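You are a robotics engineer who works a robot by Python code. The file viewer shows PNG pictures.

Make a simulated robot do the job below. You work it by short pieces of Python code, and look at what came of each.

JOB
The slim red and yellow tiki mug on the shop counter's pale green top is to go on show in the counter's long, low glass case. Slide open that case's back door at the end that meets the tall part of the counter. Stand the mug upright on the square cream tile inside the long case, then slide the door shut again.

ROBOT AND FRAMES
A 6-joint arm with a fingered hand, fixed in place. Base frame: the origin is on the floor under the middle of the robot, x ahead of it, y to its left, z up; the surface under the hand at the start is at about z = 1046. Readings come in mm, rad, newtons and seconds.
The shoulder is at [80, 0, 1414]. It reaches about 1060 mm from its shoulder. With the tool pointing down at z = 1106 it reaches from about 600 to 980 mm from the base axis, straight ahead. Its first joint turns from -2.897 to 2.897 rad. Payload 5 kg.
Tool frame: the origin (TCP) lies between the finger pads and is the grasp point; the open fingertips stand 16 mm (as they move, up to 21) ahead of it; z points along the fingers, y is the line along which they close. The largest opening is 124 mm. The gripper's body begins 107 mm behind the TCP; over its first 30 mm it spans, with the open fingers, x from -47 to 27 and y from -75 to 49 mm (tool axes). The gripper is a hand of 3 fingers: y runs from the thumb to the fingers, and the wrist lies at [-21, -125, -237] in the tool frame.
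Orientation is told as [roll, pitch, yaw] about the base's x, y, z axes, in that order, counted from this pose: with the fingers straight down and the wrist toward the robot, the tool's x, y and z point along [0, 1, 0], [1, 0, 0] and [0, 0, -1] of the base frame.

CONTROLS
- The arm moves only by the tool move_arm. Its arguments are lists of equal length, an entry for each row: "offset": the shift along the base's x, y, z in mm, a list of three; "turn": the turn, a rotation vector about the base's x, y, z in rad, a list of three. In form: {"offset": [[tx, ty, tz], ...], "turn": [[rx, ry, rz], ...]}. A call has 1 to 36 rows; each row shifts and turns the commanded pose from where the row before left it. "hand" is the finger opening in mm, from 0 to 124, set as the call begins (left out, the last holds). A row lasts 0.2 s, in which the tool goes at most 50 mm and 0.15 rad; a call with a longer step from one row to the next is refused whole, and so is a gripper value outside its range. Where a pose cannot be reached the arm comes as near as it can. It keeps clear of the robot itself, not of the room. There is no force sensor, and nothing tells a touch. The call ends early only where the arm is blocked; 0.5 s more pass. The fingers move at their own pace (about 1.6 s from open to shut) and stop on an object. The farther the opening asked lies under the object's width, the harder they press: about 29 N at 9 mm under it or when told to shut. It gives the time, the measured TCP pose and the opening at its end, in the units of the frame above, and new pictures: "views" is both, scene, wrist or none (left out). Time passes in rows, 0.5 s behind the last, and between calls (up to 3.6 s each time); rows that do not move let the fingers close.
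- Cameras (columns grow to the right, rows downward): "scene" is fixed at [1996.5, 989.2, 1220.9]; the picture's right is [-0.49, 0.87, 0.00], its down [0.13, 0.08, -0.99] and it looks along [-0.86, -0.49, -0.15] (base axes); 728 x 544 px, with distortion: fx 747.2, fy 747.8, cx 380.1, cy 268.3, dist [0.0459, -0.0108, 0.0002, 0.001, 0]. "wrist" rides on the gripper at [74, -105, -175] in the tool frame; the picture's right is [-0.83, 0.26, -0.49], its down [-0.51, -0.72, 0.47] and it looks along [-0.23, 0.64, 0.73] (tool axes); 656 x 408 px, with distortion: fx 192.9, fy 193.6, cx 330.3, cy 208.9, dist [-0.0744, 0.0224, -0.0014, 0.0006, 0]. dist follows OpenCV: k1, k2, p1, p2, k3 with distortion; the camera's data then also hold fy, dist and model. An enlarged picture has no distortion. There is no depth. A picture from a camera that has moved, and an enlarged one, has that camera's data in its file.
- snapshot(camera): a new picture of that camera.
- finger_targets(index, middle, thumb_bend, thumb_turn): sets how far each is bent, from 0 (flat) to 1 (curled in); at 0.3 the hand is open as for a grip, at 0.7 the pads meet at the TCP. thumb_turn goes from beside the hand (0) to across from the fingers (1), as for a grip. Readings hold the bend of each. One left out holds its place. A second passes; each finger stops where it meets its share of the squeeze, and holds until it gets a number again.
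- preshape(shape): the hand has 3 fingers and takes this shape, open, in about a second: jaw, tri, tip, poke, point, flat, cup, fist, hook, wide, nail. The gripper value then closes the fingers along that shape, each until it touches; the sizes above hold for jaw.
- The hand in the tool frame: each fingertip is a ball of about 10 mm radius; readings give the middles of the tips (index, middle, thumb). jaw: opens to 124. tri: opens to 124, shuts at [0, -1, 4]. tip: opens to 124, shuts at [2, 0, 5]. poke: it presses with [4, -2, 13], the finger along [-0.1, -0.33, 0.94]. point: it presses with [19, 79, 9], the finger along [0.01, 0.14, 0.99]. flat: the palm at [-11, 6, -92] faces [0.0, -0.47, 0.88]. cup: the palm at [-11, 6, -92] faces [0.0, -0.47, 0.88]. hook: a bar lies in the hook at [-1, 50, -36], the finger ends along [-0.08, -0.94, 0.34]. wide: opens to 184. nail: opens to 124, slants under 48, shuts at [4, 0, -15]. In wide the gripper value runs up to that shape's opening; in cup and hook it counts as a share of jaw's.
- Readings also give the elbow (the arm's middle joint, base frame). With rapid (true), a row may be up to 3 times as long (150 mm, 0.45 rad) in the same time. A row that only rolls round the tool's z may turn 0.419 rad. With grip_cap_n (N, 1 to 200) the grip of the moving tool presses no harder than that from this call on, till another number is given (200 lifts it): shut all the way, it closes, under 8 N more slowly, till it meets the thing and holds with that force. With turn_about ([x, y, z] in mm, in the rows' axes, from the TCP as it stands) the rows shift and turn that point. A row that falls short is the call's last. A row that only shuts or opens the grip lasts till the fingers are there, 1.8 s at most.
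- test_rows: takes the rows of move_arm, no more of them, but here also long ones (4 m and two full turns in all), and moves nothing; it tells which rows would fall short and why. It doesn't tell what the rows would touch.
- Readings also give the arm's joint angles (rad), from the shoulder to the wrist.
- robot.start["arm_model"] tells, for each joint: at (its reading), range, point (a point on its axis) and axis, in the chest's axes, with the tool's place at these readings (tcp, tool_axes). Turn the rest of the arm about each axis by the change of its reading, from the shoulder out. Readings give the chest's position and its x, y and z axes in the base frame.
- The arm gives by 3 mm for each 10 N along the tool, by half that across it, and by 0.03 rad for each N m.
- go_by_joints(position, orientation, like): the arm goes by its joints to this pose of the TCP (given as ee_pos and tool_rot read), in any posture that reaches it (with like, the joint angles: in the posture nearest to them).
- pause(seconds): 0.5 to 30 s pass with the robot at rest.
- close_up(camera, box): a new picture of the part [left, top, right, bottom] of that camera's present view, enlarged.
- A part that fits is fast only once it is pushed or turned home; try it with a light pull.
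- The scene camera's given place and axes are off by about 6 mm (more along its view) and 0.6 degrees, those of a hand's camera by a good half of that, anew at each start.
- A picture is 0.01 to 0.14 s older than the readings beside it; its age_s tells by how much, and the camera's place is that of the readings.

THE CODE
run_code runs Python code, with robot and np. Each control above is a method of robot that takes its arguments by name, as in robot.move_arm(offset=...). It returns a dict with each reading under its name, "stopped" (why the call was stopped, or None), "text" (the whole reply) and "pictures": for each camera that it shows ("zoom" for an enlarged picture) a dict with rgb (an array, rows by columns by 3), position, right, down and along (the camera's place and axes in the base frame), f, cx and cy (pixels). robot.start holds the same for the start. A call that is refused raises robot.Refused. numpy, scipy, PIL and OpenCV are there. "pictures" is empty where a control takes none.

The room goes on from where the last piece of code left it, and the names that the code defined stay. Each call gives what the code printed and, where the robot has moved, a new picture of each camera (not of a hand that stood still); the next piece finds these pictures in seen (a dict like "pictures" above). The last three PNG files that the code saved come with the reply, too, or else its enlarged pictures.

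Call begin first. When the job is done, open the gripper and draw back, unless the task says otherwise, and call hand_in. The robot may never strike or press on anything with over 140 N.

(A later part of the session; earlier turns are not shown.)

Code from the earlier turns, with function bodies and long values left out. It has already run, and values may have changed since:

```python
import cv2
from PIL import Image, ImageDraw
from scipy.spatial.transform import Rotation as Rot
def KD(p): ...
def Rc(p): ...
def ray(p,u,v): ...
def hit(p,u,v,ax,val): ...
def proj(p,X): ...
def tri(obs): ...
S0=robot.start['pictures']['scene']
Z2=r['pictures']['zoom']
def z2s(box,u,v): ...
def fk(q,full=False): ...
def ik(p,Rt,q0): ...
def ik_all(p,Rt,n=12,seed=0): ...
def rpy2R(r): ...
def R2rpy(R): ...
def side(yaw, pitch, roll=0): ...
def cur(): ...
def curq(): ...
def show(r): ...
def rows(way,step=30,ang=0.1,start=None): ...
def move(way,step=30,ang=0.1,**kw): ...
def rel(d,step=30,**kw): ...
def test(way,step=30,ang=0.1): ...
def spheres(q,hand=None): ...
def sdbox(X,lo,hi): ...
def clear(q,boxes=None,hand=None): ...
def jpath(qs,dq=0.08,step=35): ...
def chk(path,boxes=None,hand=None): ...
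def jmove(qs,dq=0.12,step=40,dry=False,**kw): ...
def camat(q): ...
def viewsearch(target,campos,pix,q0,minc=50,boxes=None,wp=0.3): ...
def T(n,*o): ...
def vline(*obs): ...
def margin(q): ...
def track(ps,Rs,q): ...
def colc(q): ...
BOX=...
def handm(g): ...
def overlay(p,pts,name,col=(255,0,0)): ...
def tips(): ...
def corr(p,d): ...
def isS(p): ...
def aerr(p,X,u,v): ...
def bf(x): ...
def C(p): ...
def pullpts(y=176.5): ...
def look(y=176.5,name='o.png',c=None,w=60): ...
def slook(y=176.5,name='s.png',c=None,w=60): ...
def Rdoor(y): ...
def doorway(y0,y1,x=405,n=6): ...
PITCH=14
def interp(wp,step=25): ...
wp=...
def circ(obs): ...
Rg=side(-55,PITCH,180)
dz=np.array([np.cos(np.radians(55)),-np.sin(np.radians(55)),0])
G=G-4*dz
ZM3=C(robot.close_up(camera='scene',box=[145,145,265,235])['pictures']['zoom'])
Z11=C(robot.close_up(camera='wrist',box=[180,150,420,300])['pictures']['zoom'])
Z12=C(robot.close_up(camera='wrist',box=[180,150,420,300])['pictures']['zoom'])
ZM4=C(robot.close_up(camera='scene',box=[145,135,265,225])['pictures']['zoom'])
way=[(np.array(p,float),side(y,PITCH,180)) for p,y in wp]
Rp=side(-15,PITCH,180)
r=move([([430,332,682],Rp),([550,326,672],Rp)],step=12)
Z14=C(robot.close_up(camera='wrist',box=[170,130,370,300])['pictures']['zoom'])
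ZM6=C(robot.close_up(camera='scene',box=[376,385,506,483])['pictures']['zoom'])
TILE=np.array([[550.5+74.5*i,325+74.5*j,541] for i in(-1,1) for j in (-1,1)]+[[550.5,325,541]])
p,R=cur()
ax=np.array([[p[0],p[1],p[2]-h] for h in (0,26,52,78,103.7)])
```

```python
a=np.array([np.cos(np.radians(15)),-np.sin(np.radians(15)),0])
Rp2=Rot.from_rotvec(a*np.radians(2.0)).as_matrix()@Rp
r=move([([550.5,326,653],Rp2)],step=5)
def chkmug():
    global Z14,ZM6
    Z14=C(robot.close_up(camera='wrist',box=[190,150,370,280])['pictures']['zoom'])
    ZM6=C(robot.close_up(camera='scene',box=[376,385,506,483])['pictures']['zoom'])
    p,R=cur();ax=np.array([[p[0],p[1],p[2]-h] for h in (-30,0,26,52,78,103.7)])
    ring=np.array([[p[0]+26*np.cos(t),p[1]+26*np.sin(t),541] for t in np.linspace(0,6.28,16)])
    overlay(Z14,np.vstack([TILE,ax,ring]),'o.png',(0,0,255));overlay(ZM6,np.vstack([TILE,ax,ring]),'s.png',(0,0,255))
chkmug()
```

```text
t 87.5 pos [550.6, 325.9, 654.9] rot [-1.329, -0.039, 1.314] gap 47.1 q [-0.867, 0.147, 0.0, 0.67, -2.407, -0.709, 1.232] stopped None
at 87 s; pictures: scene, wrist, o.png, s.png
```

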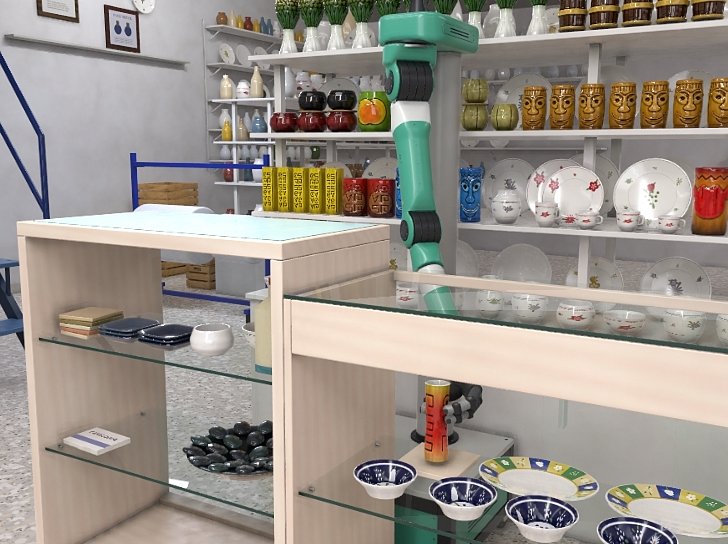

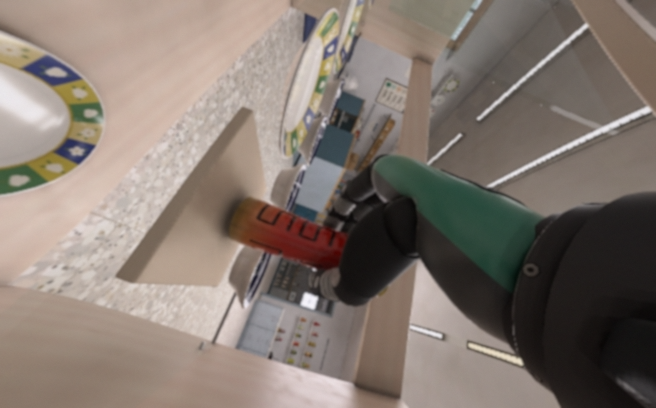

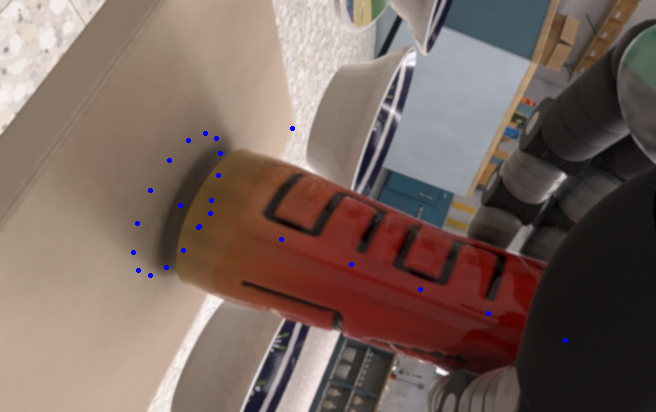

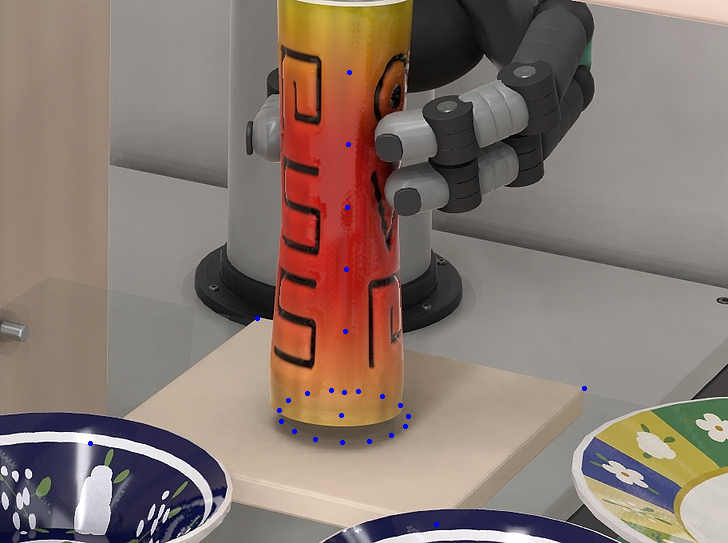

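```python
r=rel([0,0,-10.5],step=2.2)
chkmug()
Zb=robot.close_up(camera='wrist',box=[205,180,315,250])['pictures']['zoom'];Image.fromarray(Zb['rgb']).save('b.png')
```

```text
t 88.8 pos [551.9, 328.2, 645.5] rot [-1.33, -0.04, 1.314] gap 47.1 q [-0.869, 0.194, 0.0, 0.56, -2.452, -0.757, 1.292] stopped None
at 89 s; pictures: scene, wrist, o.png, s.png, b.png
```

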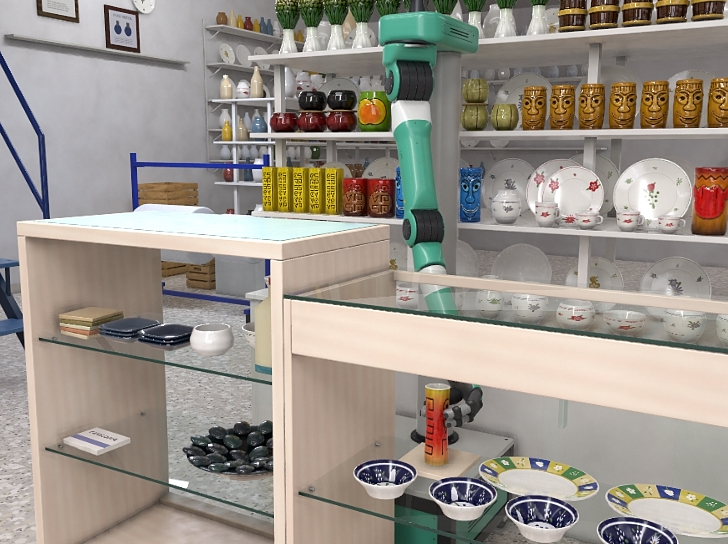

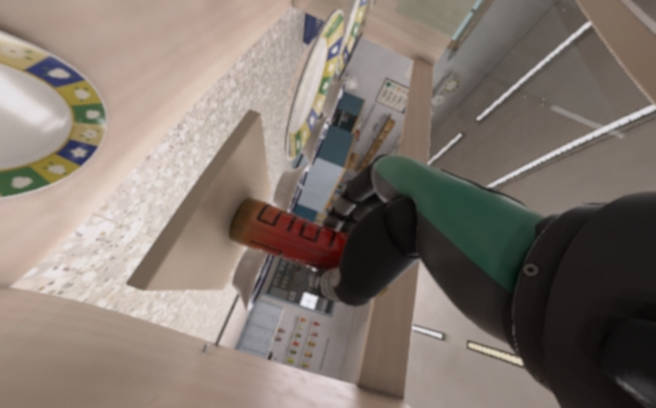

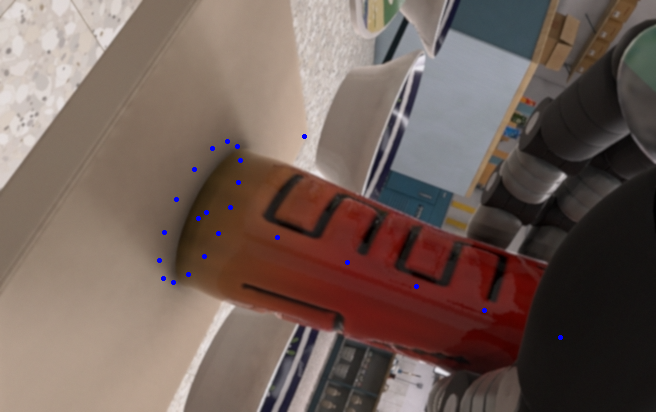

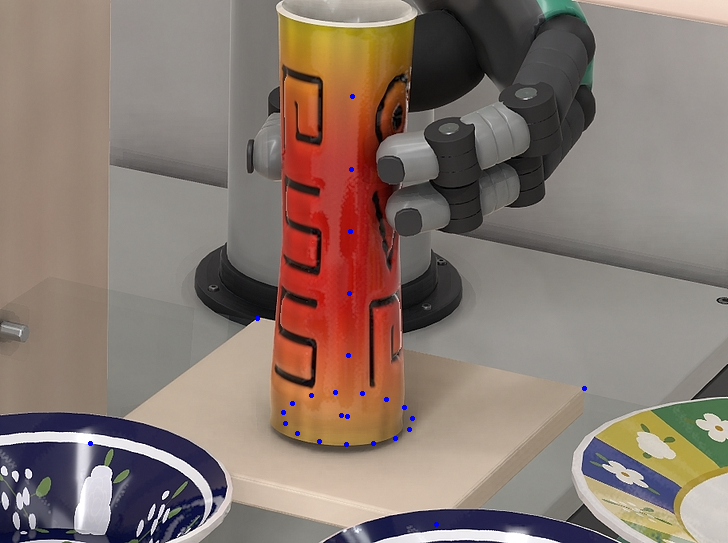

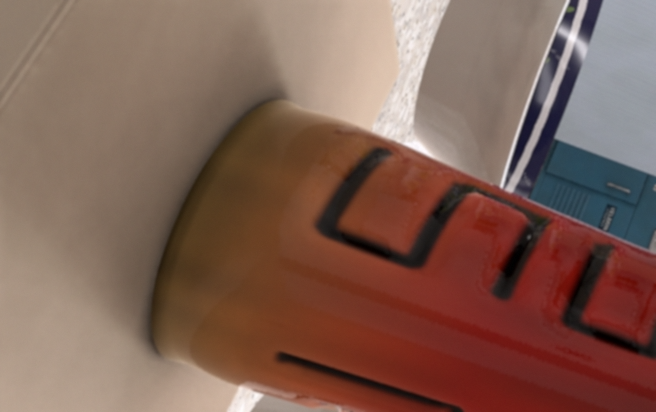

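```python
A0=robot.close_up(camera='scene',box=[400,420,480,480])['pictures']['zoom']['rgb']
r=rel([0,0,-1.6],step=0.8)
A1=robot.close_up(camera='scene',box=[400,420,480,480])['pictures']['zoom']['rgb']
Zb2=robot.close_up(camera='wrist',box=[205,180,315,250])['pictures']['zoom']
print(r['fingertips'])
g=lambda a:cv2.cvtColor(a,cv2.COLOR_RGB2GRAY).astype(np.float32)
print('mug shift px',cv2.phaseCorrelate(g(A0)[100:340,230:430].copy(),g(A1)[100:340,230:430].copy()))
Image.fromarray(np.hstack([A0,A1])).save('a.png');Image.fromarray(np.hstack([Zb['rgb'],Zb2['rgb']])).save('b.png')
```

```text
t 89.5 pos [553.4, 328.0, 646.4] rot [-1.332, -0.043, 1.316] gap 47.1 q [-0.866, 0.202, 0.0, 0.543, -2.463, -0.764, 1.304] stopped None
[[8.9, 33.9, 4.5], [-15.0, 34.9, 4.4], [-1.3, -34.1, 3.2]]
mug shift px ((-0.226984223806042, 1.7930618792379818), 1.0734302353858949)
at 90 s; pictures: scene, wrist, a.png, b.png
```

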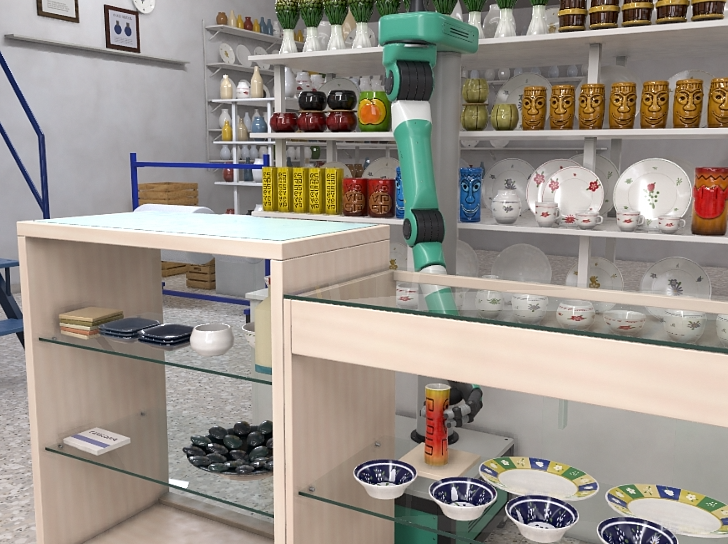

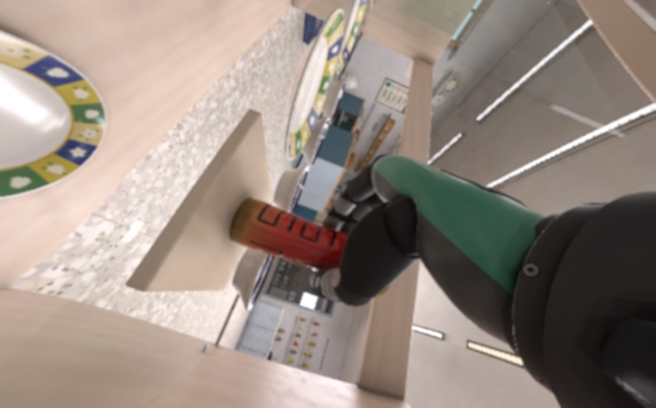

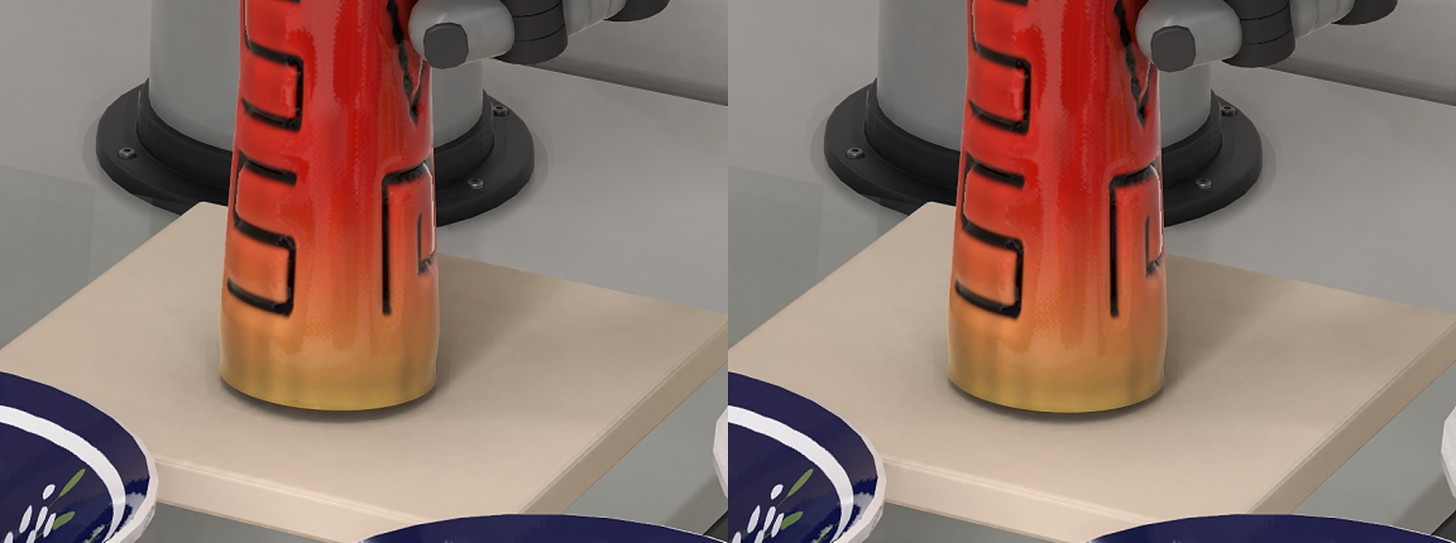

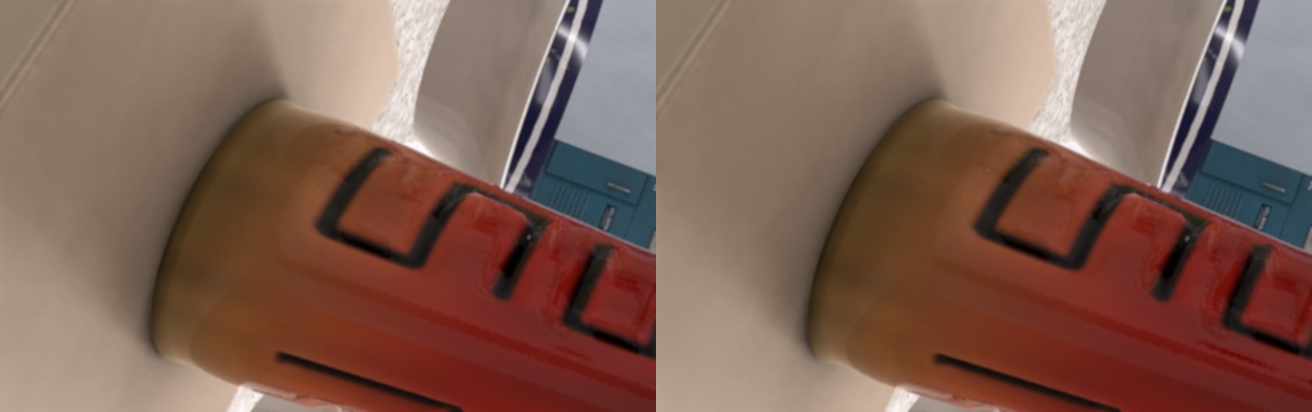

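```python
r=show(robot.move_arm(offset=[[0,0,0]]*3,turn=[[0,0,0]]*3,grip_cap_n=5))
r=show(robot.move_arm(offset=[[0,0,0]]*4,turn=[[0,0,0]]*4,hand=58))
r=show(robot.move_arm(offset=[[0,0,0]]*5,turn=[[0,0,0]]*5,hand=100,grip_cap_n=15))
print(r['fingertips'],tips())
chkmug()
```

```text
t 90.6 pos [553.2, 327.5, 645.9] rot [-1.33, -0.038, 1.314] gap 50.7 q [-0.866, 0.202, 0.0, 0.543, -2.461, -0.764, 1.302] stopped None
t 92.2 pos [551.2, 326.2, 641.8] rot [-1.328, -0.036, 1.315] gap 57.7 q [-0.866, 0.206, 0.0, 0.529, -2.466, -0.77, 1.309] stopped None
t 94.0 pos [551.2, 326.1, 641.8] rot [-1.328, -0.037, 1.313] gap 100.6 q [-0.866, 0.204, 0.0, 0.529, -2.466, -0.77, 1.309] stopped None
[[9.6, 59.0, 5.2], [-14.8, 59.7, 5.5], [-0.8, -61.7, 3.0]] [[568.98 382.79 633.42]
 [574.89 381.05 657.04]
 [538.48 265.69 639.57]]
at 94 s; pictures: scene, wrist, o.png, s.png
```

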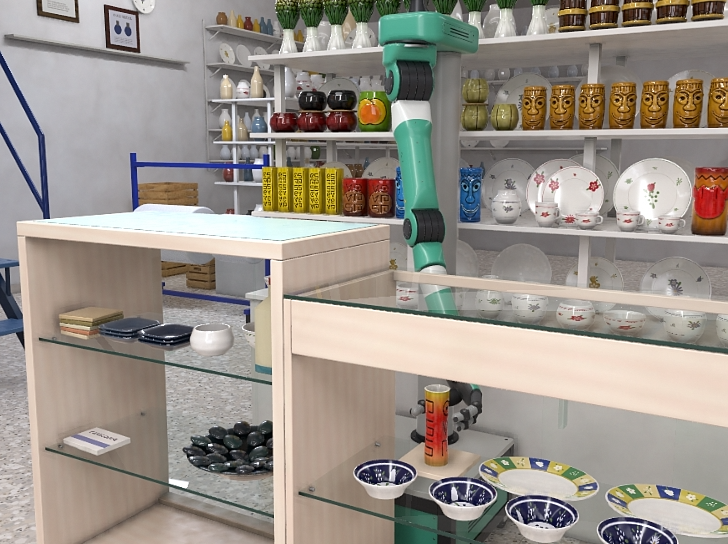

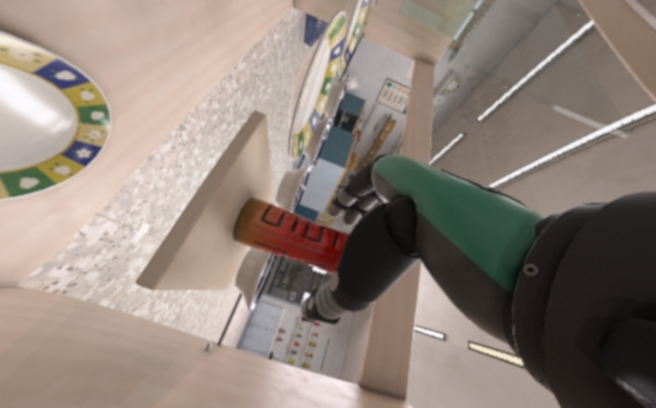

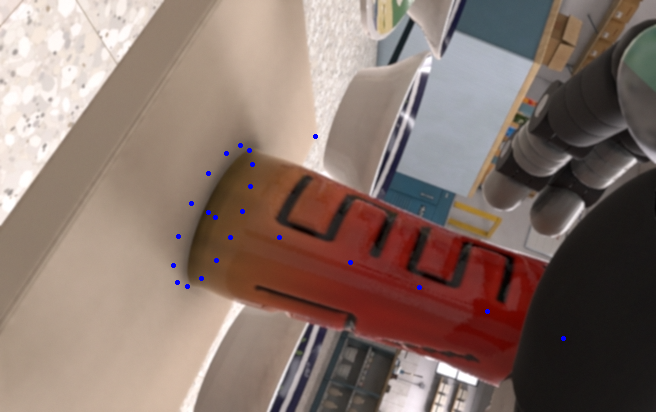

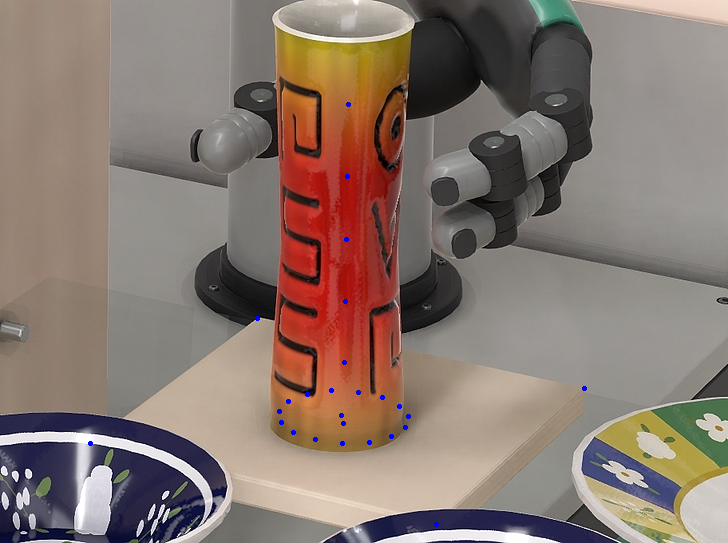

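```python
r=move([([474,347,660],Rp)],step=10)
r=move([([330,365,695],Rp)],step=20)
if not r['stopped']:
    r=show(robot.preshape(shape='tip'))
    r=move([([330,470,700],Rdoor(470)),([335,566,700],Rdoor(566)),([372,566,678],Rdoor(566))],step=20,hand=34)
    look(564.5);slook(564.5)
```

```text
t 96.2 pos [473.6, 346.2, 660.2] rot [-1.324, 0.002, 1.311] gap 100.6 q [-1.1, 0.04, 0.0, 0.853, -2.035, -0.785, 0.93] stopped None
t 98.3 pos [329.2, 365.0, 694.9] rot [-1.328, -0.006, 1.303] gap 100.6 q [-1.574, -0.073, 0.0, 1.098, -1.607, -1.141, 0.67] stopped None
t 99.2 pos [329.5, 365.0, 694.8] rot [-1.328, -0.007, 1.303] gap 120.7 q [-1.574, -0.072, 0.0, 1.096, -1.607, -1.141, 0.67] stopped None
t 102.4 pos [371.3, 567.8, 678.5] rot [-1.084, 0.002, 1.507] gap 34.7 q [-1.389, 0.321, 0.0, 0.709, -1.62, -0.686, 0.702] stopped None
[[376.8 595.  675.3]
 [327.  567.  717.2]
 [371.7 540.1 677.2]]
at 102 s; pictures: scene, wrist, o.png, s.png
```

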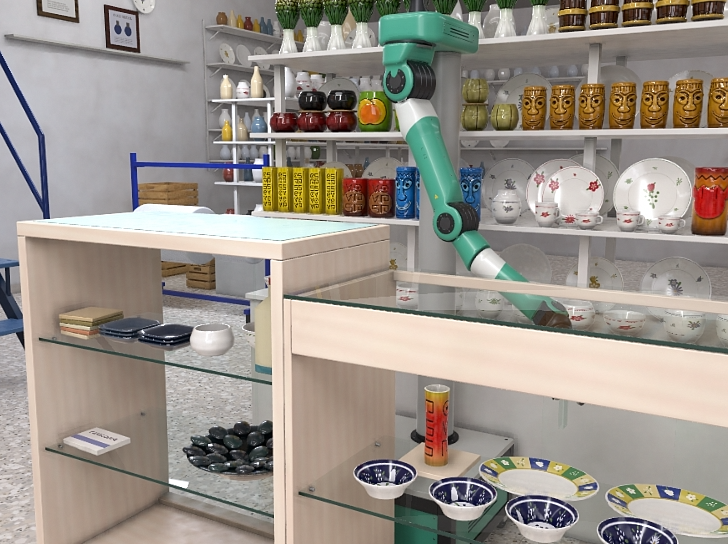

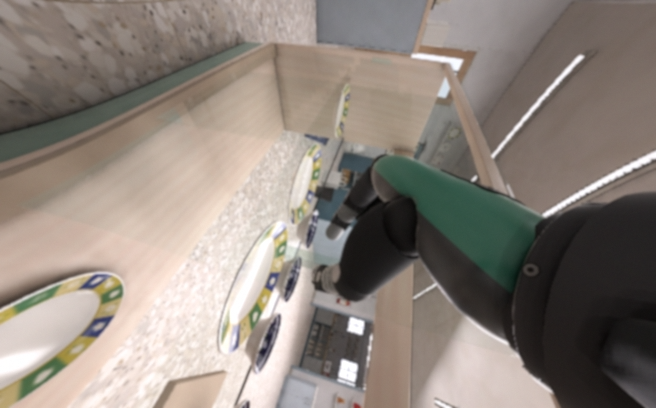

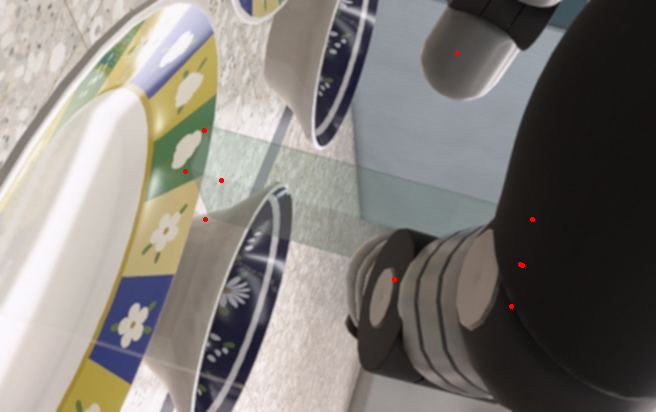

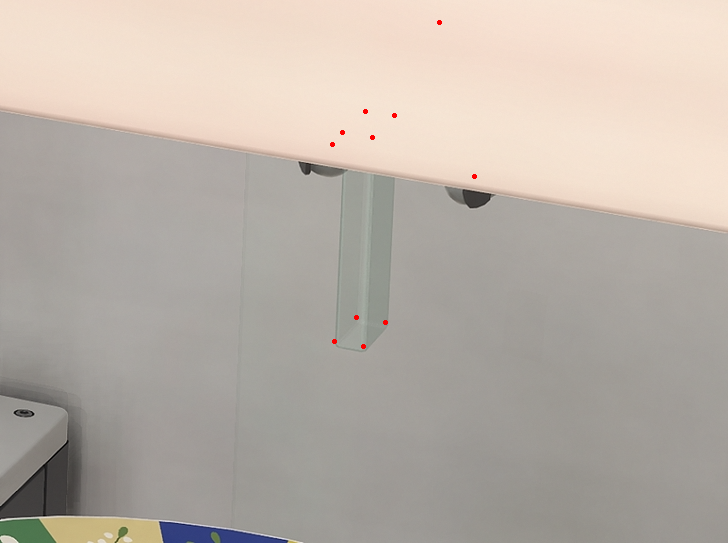

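```python
r=move([([406,566,671],Rdoor(566))],step=7)
r=show(robot.move_arm(offset=[[0,0,0]],turn=[[0,0,0]],hand=0,grip_cap_n=15))
r=show(robot.pause(seconds=0.6))
t=tips();look((t[0,1]+t[2,1])/2,name='o0.png')
if r['finger_gap']>2.5:
    r=move(doorway(566,400,n=3),step=12)
    if not r['stopped'] and r['finger_gap']>2.5:
        r=move(doorway(400,200,n=4),step=12)
t=tips();yy=(t[0,1]+t[2,1])/2;print(yy)
look(yy);slook(yy)
```

```text
t 104.1 pos [407.6, 565.9, 671.4] rot [-1.086, 0.002, 1.496] gap 34.7 q [-1.316, 0.377, 0.0, 0.593, -1.737, -0.639, 0.808] stopped None
t 106.2 pos [407.9, 565.9, 671.5] rot [-1.086, 0.001, 1.496] gap 10.1 q [-1.316, 0.377, 0.0, 0.593, -1.74, -0.637, 0.812] stopped None
t 106.8 pos [407.9, 565.9, 671.5] rot [-1.086, 0.001, 1.496] gap 10.1 q [-1.316, 0.377, 0.0, 0.593, -1.74, -0.637, 0.812] stopped None
[[412.  579.8 666.3]
 [352.3 566.2 715.6]
 [409.6 552.8 669.1]]
t 110.3 pos [405.1, 400.5, 670.4] rot [-1.128, 0.001, 1.469] gap 8.4 q [-1.222, -0.075, 0.0, 1.166, -1.658, -0.59, 0.625] stopped None
t 114.7 pos [404.3, 201.0, 670.0] rot [-1.218, -0.005, 1.397] gap 10.2 q [-0.899, -0.414, 0.0, 1.365, -2.241, -0.49, 1.065] stopped None
201.57031800385414
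[[410.1 215.3 665.7]
 [342.7 208.8 706.4]
 [404.3 187.8 669.3]]
at 115 s; pictures: scene, wrist, o0.png, o.png, s.png
```

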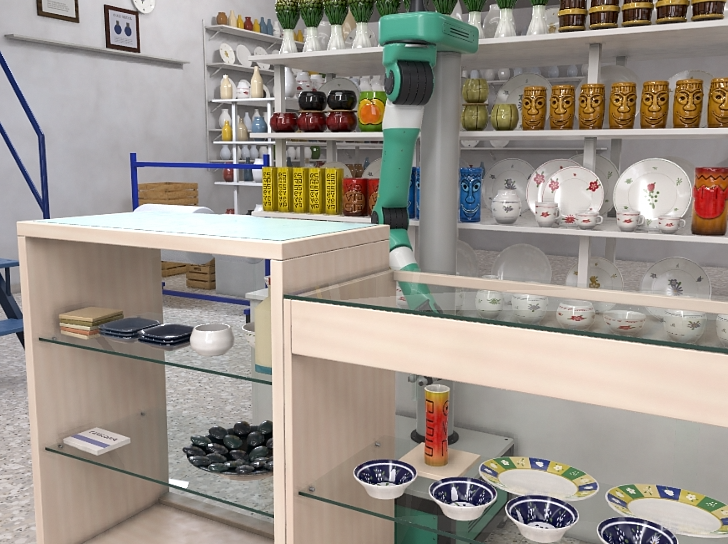

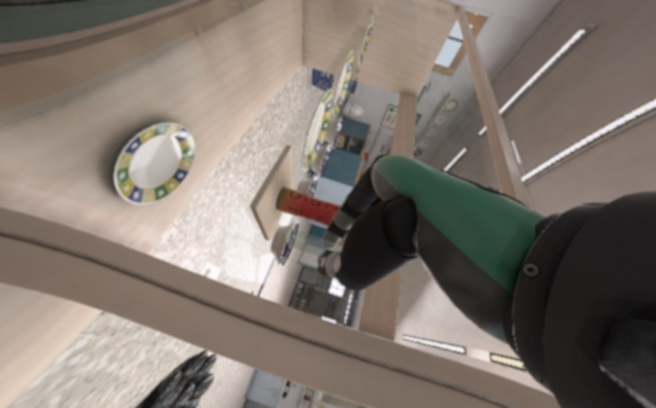

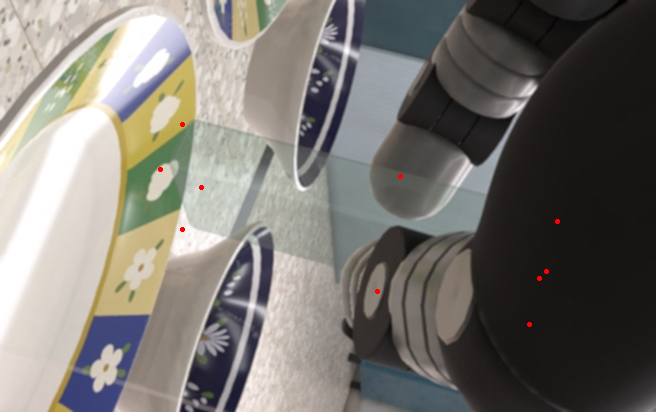

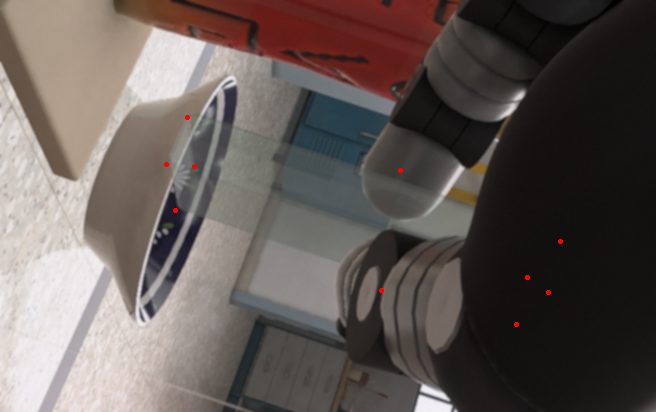

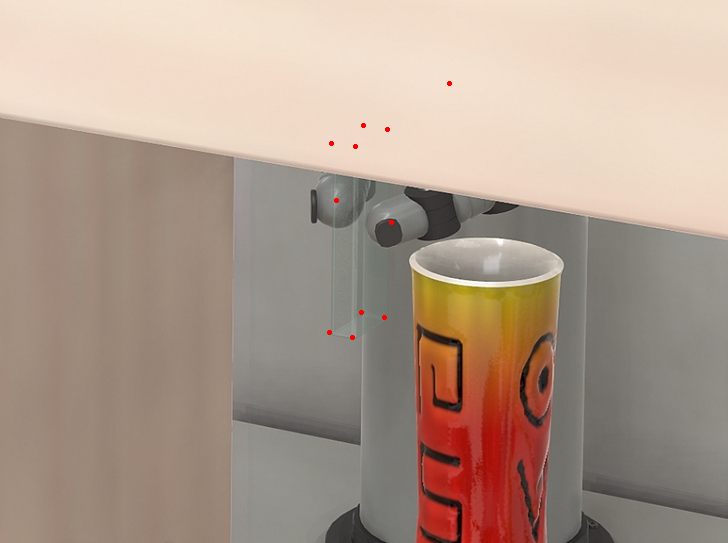

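```python
r=move([([405,176,669],Rdoor(176))],step=3)
def cmp():
    Zn=robot.close_up(camera='scene',box=[370,330,490,420])['pictures']['zoom']
    a=np.vstack([Z2['rgb'][350:440,130:310],Zn['rgb'][350:440,130:310]])
    Image.fromarray(a).resize((900,900),Image.LANCZOS).save('a.png')
    for im in (Z2['rgb'],Zn['rgb']):
        x=im[385:405,185:270].astype(float).mean(0);gr=x[:,1]-x[:,0];print(np.round(gr).astype(int).tolist())
cmp();print(tips())
```

```text
t 116.8 pos [404.8, 176.0, 669.7] rot [-1.231, -0.004, 1.396] gap 10.1 q [-0.787, -0.445, 0.0, 1.37, -2.477, -0.456, 1.248] stopped None
[-3, -3, -3, -3, -3, -3, -3, -3, -3, -3, -2, 1, 4, 4, 3, 1, 2, 2, 2, 2, 2, 2, 2, 2, 2, 2, 2, 2, 2, 2, 3, 4, 5, 5, 6, 6, 5, 5, 6, 6, 5, 5, 6, 6, 6, 6, 6, 6, 6, 6, 6, 7, 6, 7, 7, 7, 6, 6, 6, 6, 6, 6, 5, 5, 5, 5, 4, 2, 0, -1, -2, -2, -2, -3, -3, -3, -3, -3, -3, -3, -3, -3, -3, -3, -3]
[-3, -3, -3, -3, -3, -3, -3, -3, -3, -3, -3, -1, 3, 5, 4, 2, 2, 2, 2, 2, 2, 2, 2, 2, 2, 2, 2, 2, 2, 2, 3, 3, 4, 5, 5, 5, 6, 6, 6, 6, 5, 6, 5, 6, 6, 6, 6, 6, 6, 6, 6, 6, 6, 6, 6, 6, 6, 6, 6, 6, 6, 5, 5, 5, 5, 5, 5, 4, 1, -1, -3, -3, -3, -3, -3, -3, -3, -3, -3, -4, -4, -3, -3, -3, -3]
[[411.36 188.87 665.19]
 [342.72 183.98 705.26]
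 [405.16 163.04 668.94]]
at 117 s; pictures: scene, wrist, a.png
```

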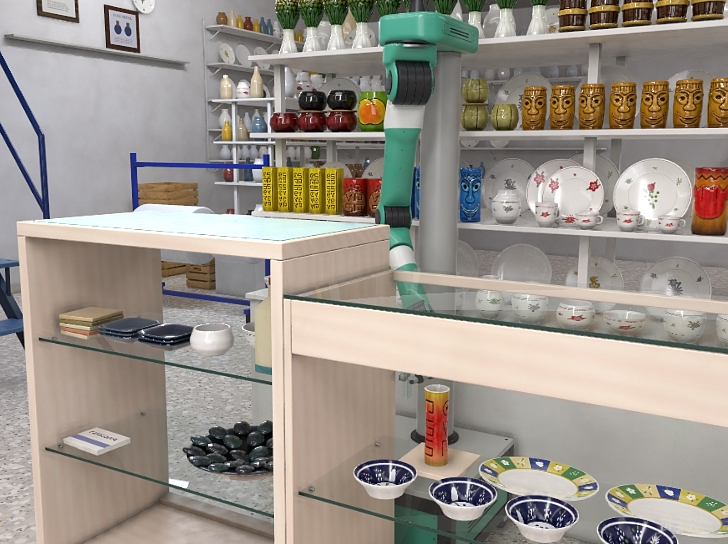

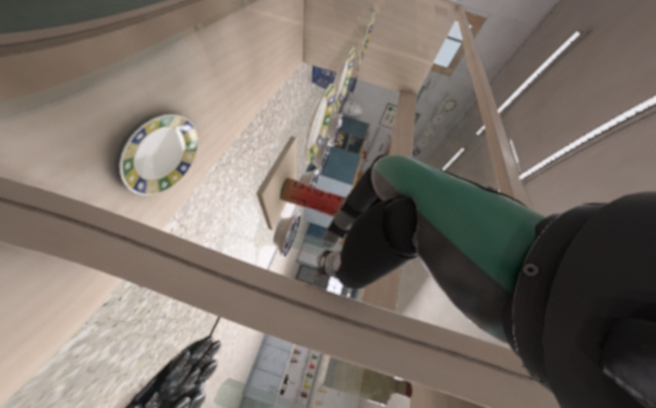

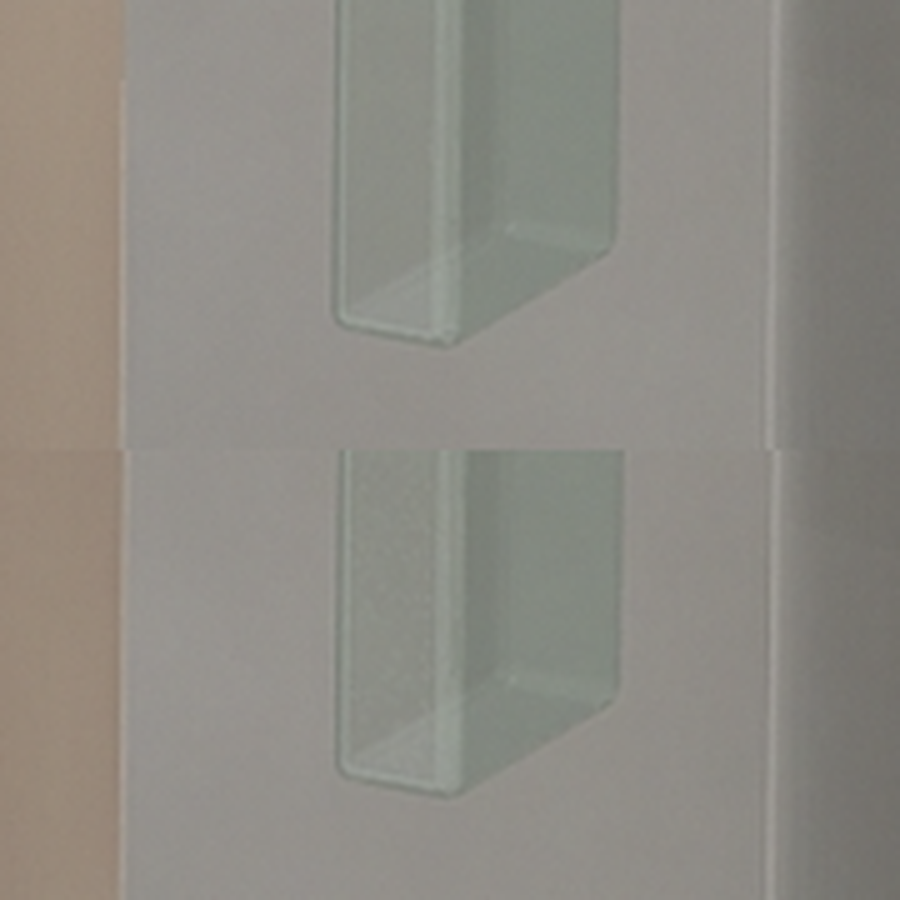

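```python
r=rel([0,-2,0],step=1)
cmp()
r=show(robot.move_arm(offset=[[0,0,0],[0,0,0],[0,1.5,0],[0,1.5,0],[0,0,0]],turn=[[0,0,0]]*5,hand=26))
print(tips())
p,R=cur()
r=move([(p+[-30,4,4],None),(p+[-90,40,30],None)],step=10)
cmp()
```

```text
t 117.5 pos [405.6, 174.7, 670.2] rot [-1.231, -0.005, 1.4] gap 10.2 q [-0.773, -0.447, 0.0, 1.37, -2.512, -0.449, 1.276] stopped None
[-3, -3, -3, -3, -3, -3, -3, -3, -3, -3, -2, 1, 4, 4, 3, 1, 2, 2, 2, 2, 2, 2, 2, 2, 2, 2, 2, 2, 2, 2, 3, 4, 5, 5, 6, 6, 5, 5, 6, 6, 5, 5, 6, 6, 6, 6, 6, 6, 6, 6, 6, 7, 6, 7, 7, 7, 6, 6, 6, 6, 6, 6, 5, 5, 5, 5, 4, 2, 0, -1, -2, -2, -2, -3, -3, -3, -3, -3, -3, -3, -3, -3, -3, -3, -3]
[-3, -3, -3, -3, -3, -3, -3, -3, -3, -3, -2, 1, 4, 4, 3, 2, 2, 2, 2, 2, 2, 2, 2, 2, 2, 2, 2, 2, 2, 2, 3, 4, 5, 5, 6, 6, 6, 6, 6, 6, 6, 6, 6, 6, 6, 6, 6, 6, 6, 6, 6, 6, 6, 7, 6, 6, 6, 6, 6, 6, 6, 5, 5, 4, 4, 5, 4, 2, 0, -2, -3, -3, -3, -3, -3, -3, -3, -3, -3, -3, -3, -4, -4, -4, -4]
t 119.7 pos [404.0, 174.4, 665.9] rot [-1.228, 0.001, 1.391] gap 24.5 q [-0.789, -0.443, 0.0, 1.36, -2.468, -0.461, 1.243] stopped None
[[412.37 196.66 662.02]
 [355.23 178.62 697.74]
 [403.44 148.99 664.61]]
t 122.5 pos [314.1, 213.2, 698.1] rot [-1.228, 0.001, 1.393] gap 24.8 q [-1.578, -0.49, 0.0, 1.494, -1.59, -1.016, 0.716] stopped None
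[-3, -3, -3, -3, -3, -3, -3, -3, -3, -3, -2, 1, 4, 4, 3, 1, 2, 2, 2, 2, 2, 2, 2, 2, 2, 2, 2, 2, 2, 2, 3, 4, 5, 5, 6, 6, 5, 5, 6, 6, 5, 5, 6, 6, 6, 6, 6, 6, 6, 6, 6, 7, 6, 7, 7, 7, 6, 6, 6, 6, 6, 6, 5, 5, 5, 5, 4, 2, 0, -1, -2, -2, -2, -3, -3, -3, -3, -3, -3, -3, -3, -3, -3, -3, -3]
[-3, -3, -3, -4, -4, -4, -4, -4, -4, -4, -2, 0, 3, 4, 3, 2, 1, 1, 2, 2, 2, 2, 2, 2, 2, 2, 2, 2, 2, 2, 2, 3, 4, 4, 5, 5, 5, 5, 5, 4, 5, 5, 5, 6, 6, 6, 6, 6, 6, 6, 6, 6, 6, 6, 6, 6, 6, 6, 6, 6, 5, 5, 5, 5, 5, 4, 4, 2, 0, -2, -3, -4, -4, -4, -4, -4, -4, -3, -3, -4, -4, -4, -4, -3, -4]
at 123 s; pictures: scene, wrist, a.png
```

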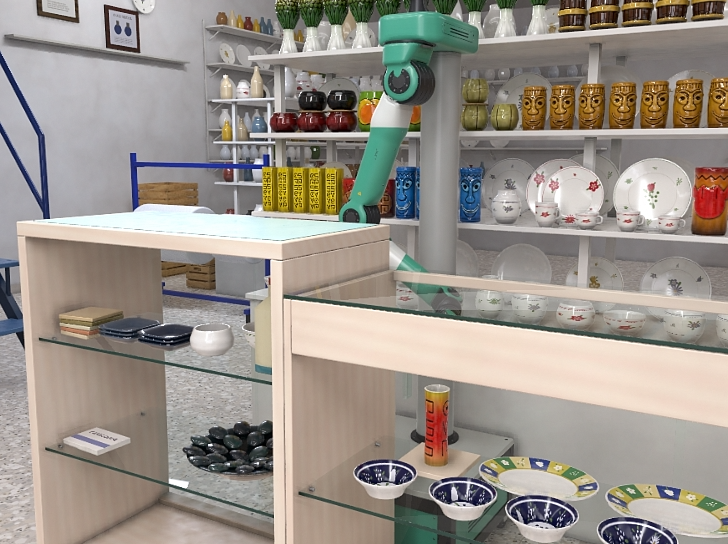

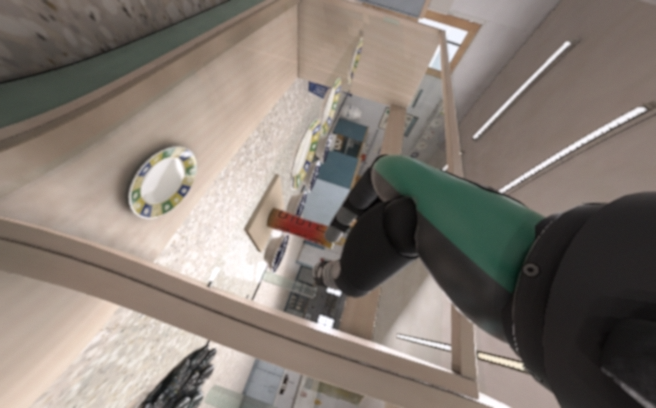

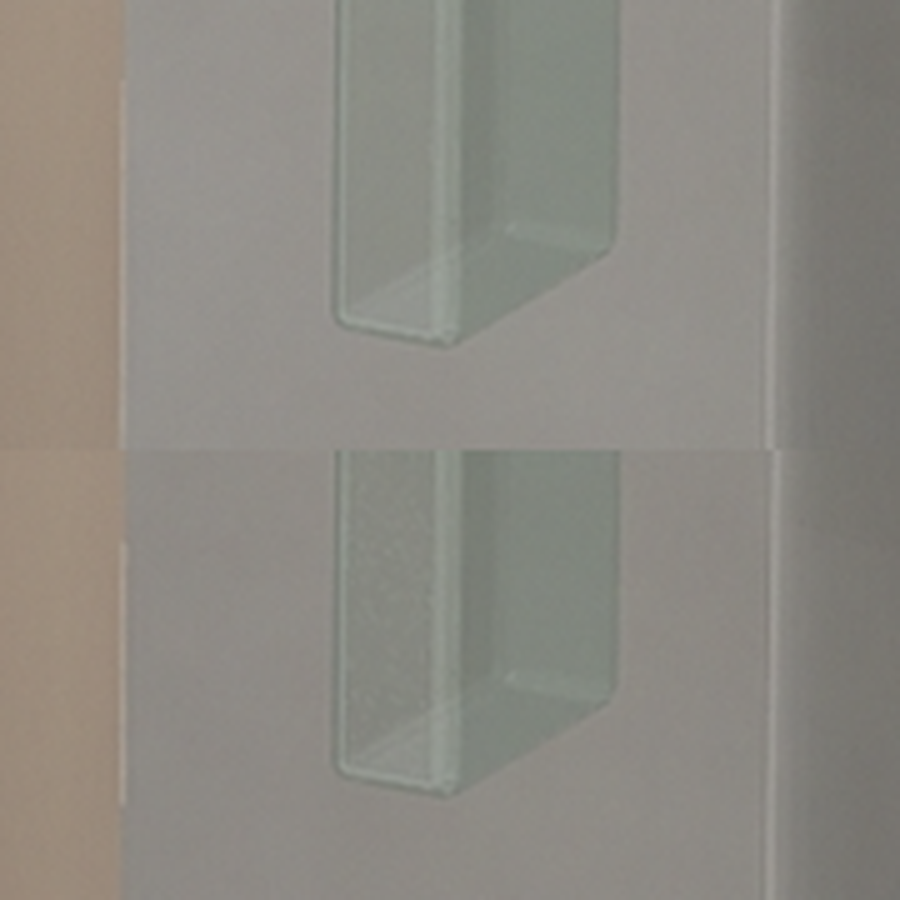

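```python
wf=[([310,400,790],-8),([305,500,950],3),([320,540,1120],12)]
ps3,Rs3=interp([(cur()[0],-10)]+wf);o3=track(ps3,Rs3,curq());print(len(ps3),len(o3));chk(o3,{k:BOX[k] for k in ('tall','top','door','base')},handm(30))
r=move([(np.array(p,float),side(y,PITCH,180)) for p,y in wf],step=30)
r=show(robot.preshape(shape='jaw'))
r=show(robot.move_arm(offset=[[0,0,0]],turn=[[0,0,0]],hand=124))
r=show(robot.pause(seconds=2))
Sf=robot.snapshot(camera='scene')['pictures']['scene']
d=np.abs(cv2.GaussianBlur(Sf['rgb'],(3,3),0).astype(int)-cv2.GaussianBlur(S0['rgb'],(3,3),0).astype(int)).max(2)
Image.fromarray(np.clip(d*3,0,255).astype(np.uint8)).save('d.png')
Image.fromarray(robot.close_up(camera='scene',box=[350,360,550,510])['pictures']['zoom']['rgb']).save('f.png')
```

```text
26 26
26 {'tall': (90, 'h0', 0), 'top': (71, 'h2', 13), 'door': (87, 'h2', 0), 'base': (309, 'h14', 0), 'col': (75, 'up', 14)}
t 127.0 pos [319.6, 539.9, 1120.4] rot [-1.321, 0.006, 1.778] gap 24.8 q [-1.449, 0.056, 0.0, 2.189, -0.679, -1.03, -0.897] stopped None
t 127.9 pos [319.8, 540.0, 1120.0] rot [-1.322, 0.005, 1.777] gap 114.2 q [-1.449, 0.056, 0.0, 2.187, -0.682, -1.028, -0.894] stopped None
t 128.2 pos [319.8, 540.0, 1120.0] rot [-1.322, 0.003, 1.777] gap 117.8 q [-1.449, 0.056, 0.0, 2.187, -0.682, -1.028, -0.894] stopped None
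t 130.2 pos [319.8, 540.0, 1120.0] rot [-1.322, 0.003, 1.777] gap 117.8 q [-1.449, 0.056, 0.0, 2.187, -0.682, -1.028, -0.894] stopped None
at 131 s; pictures: scene, wrist, d.png, f.png
```

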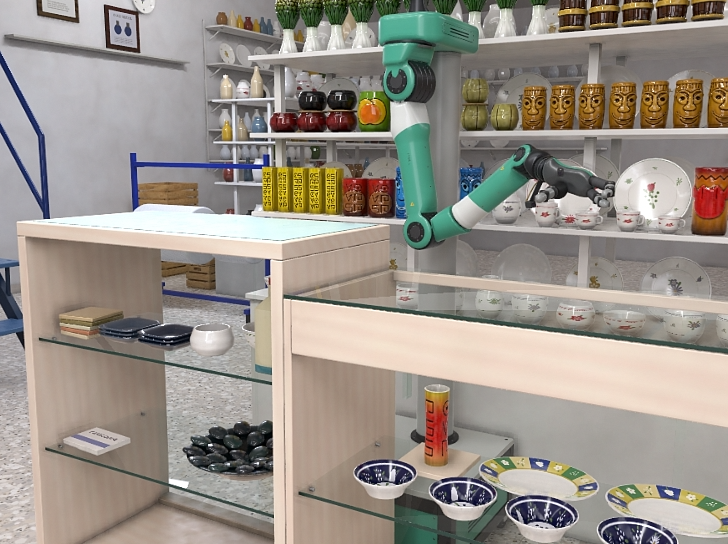

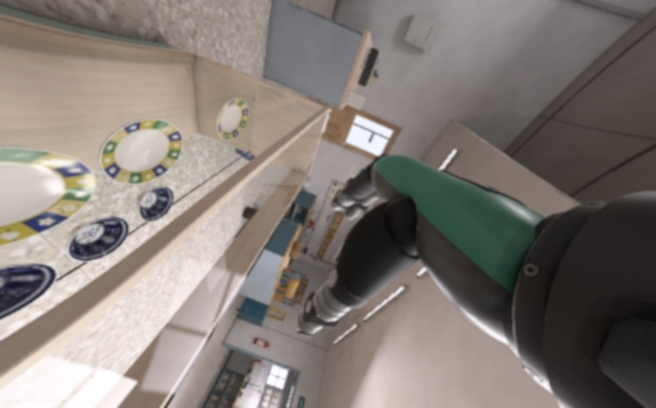

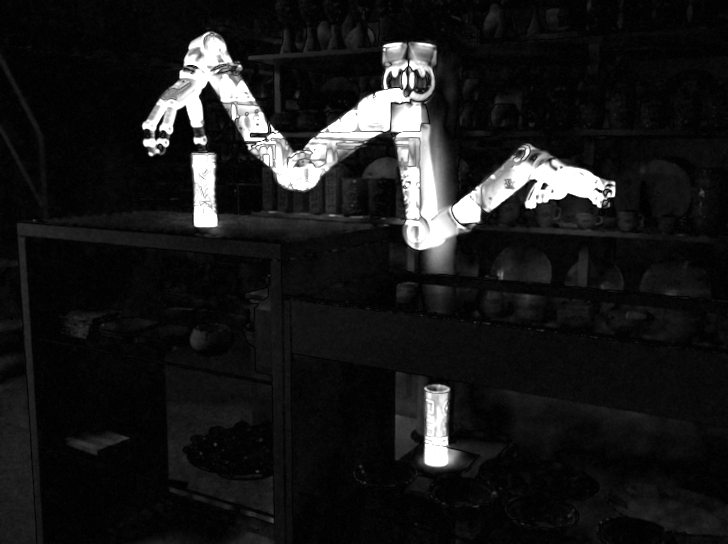

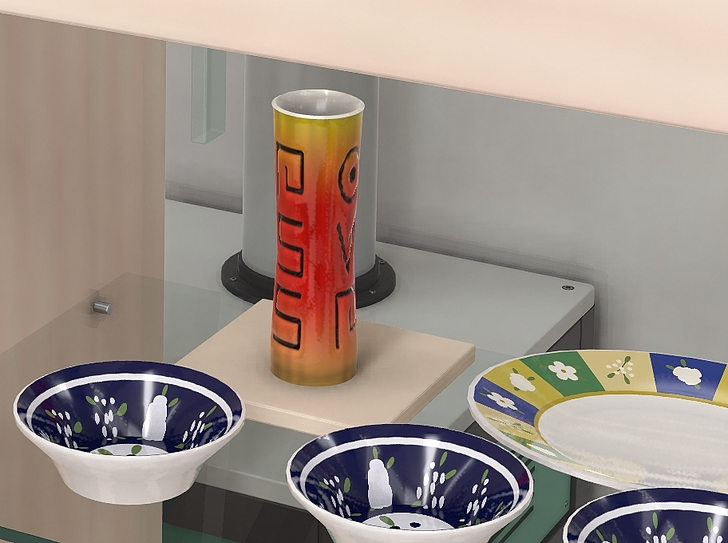

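Request:
hand_in()

```text
Handed in.
```

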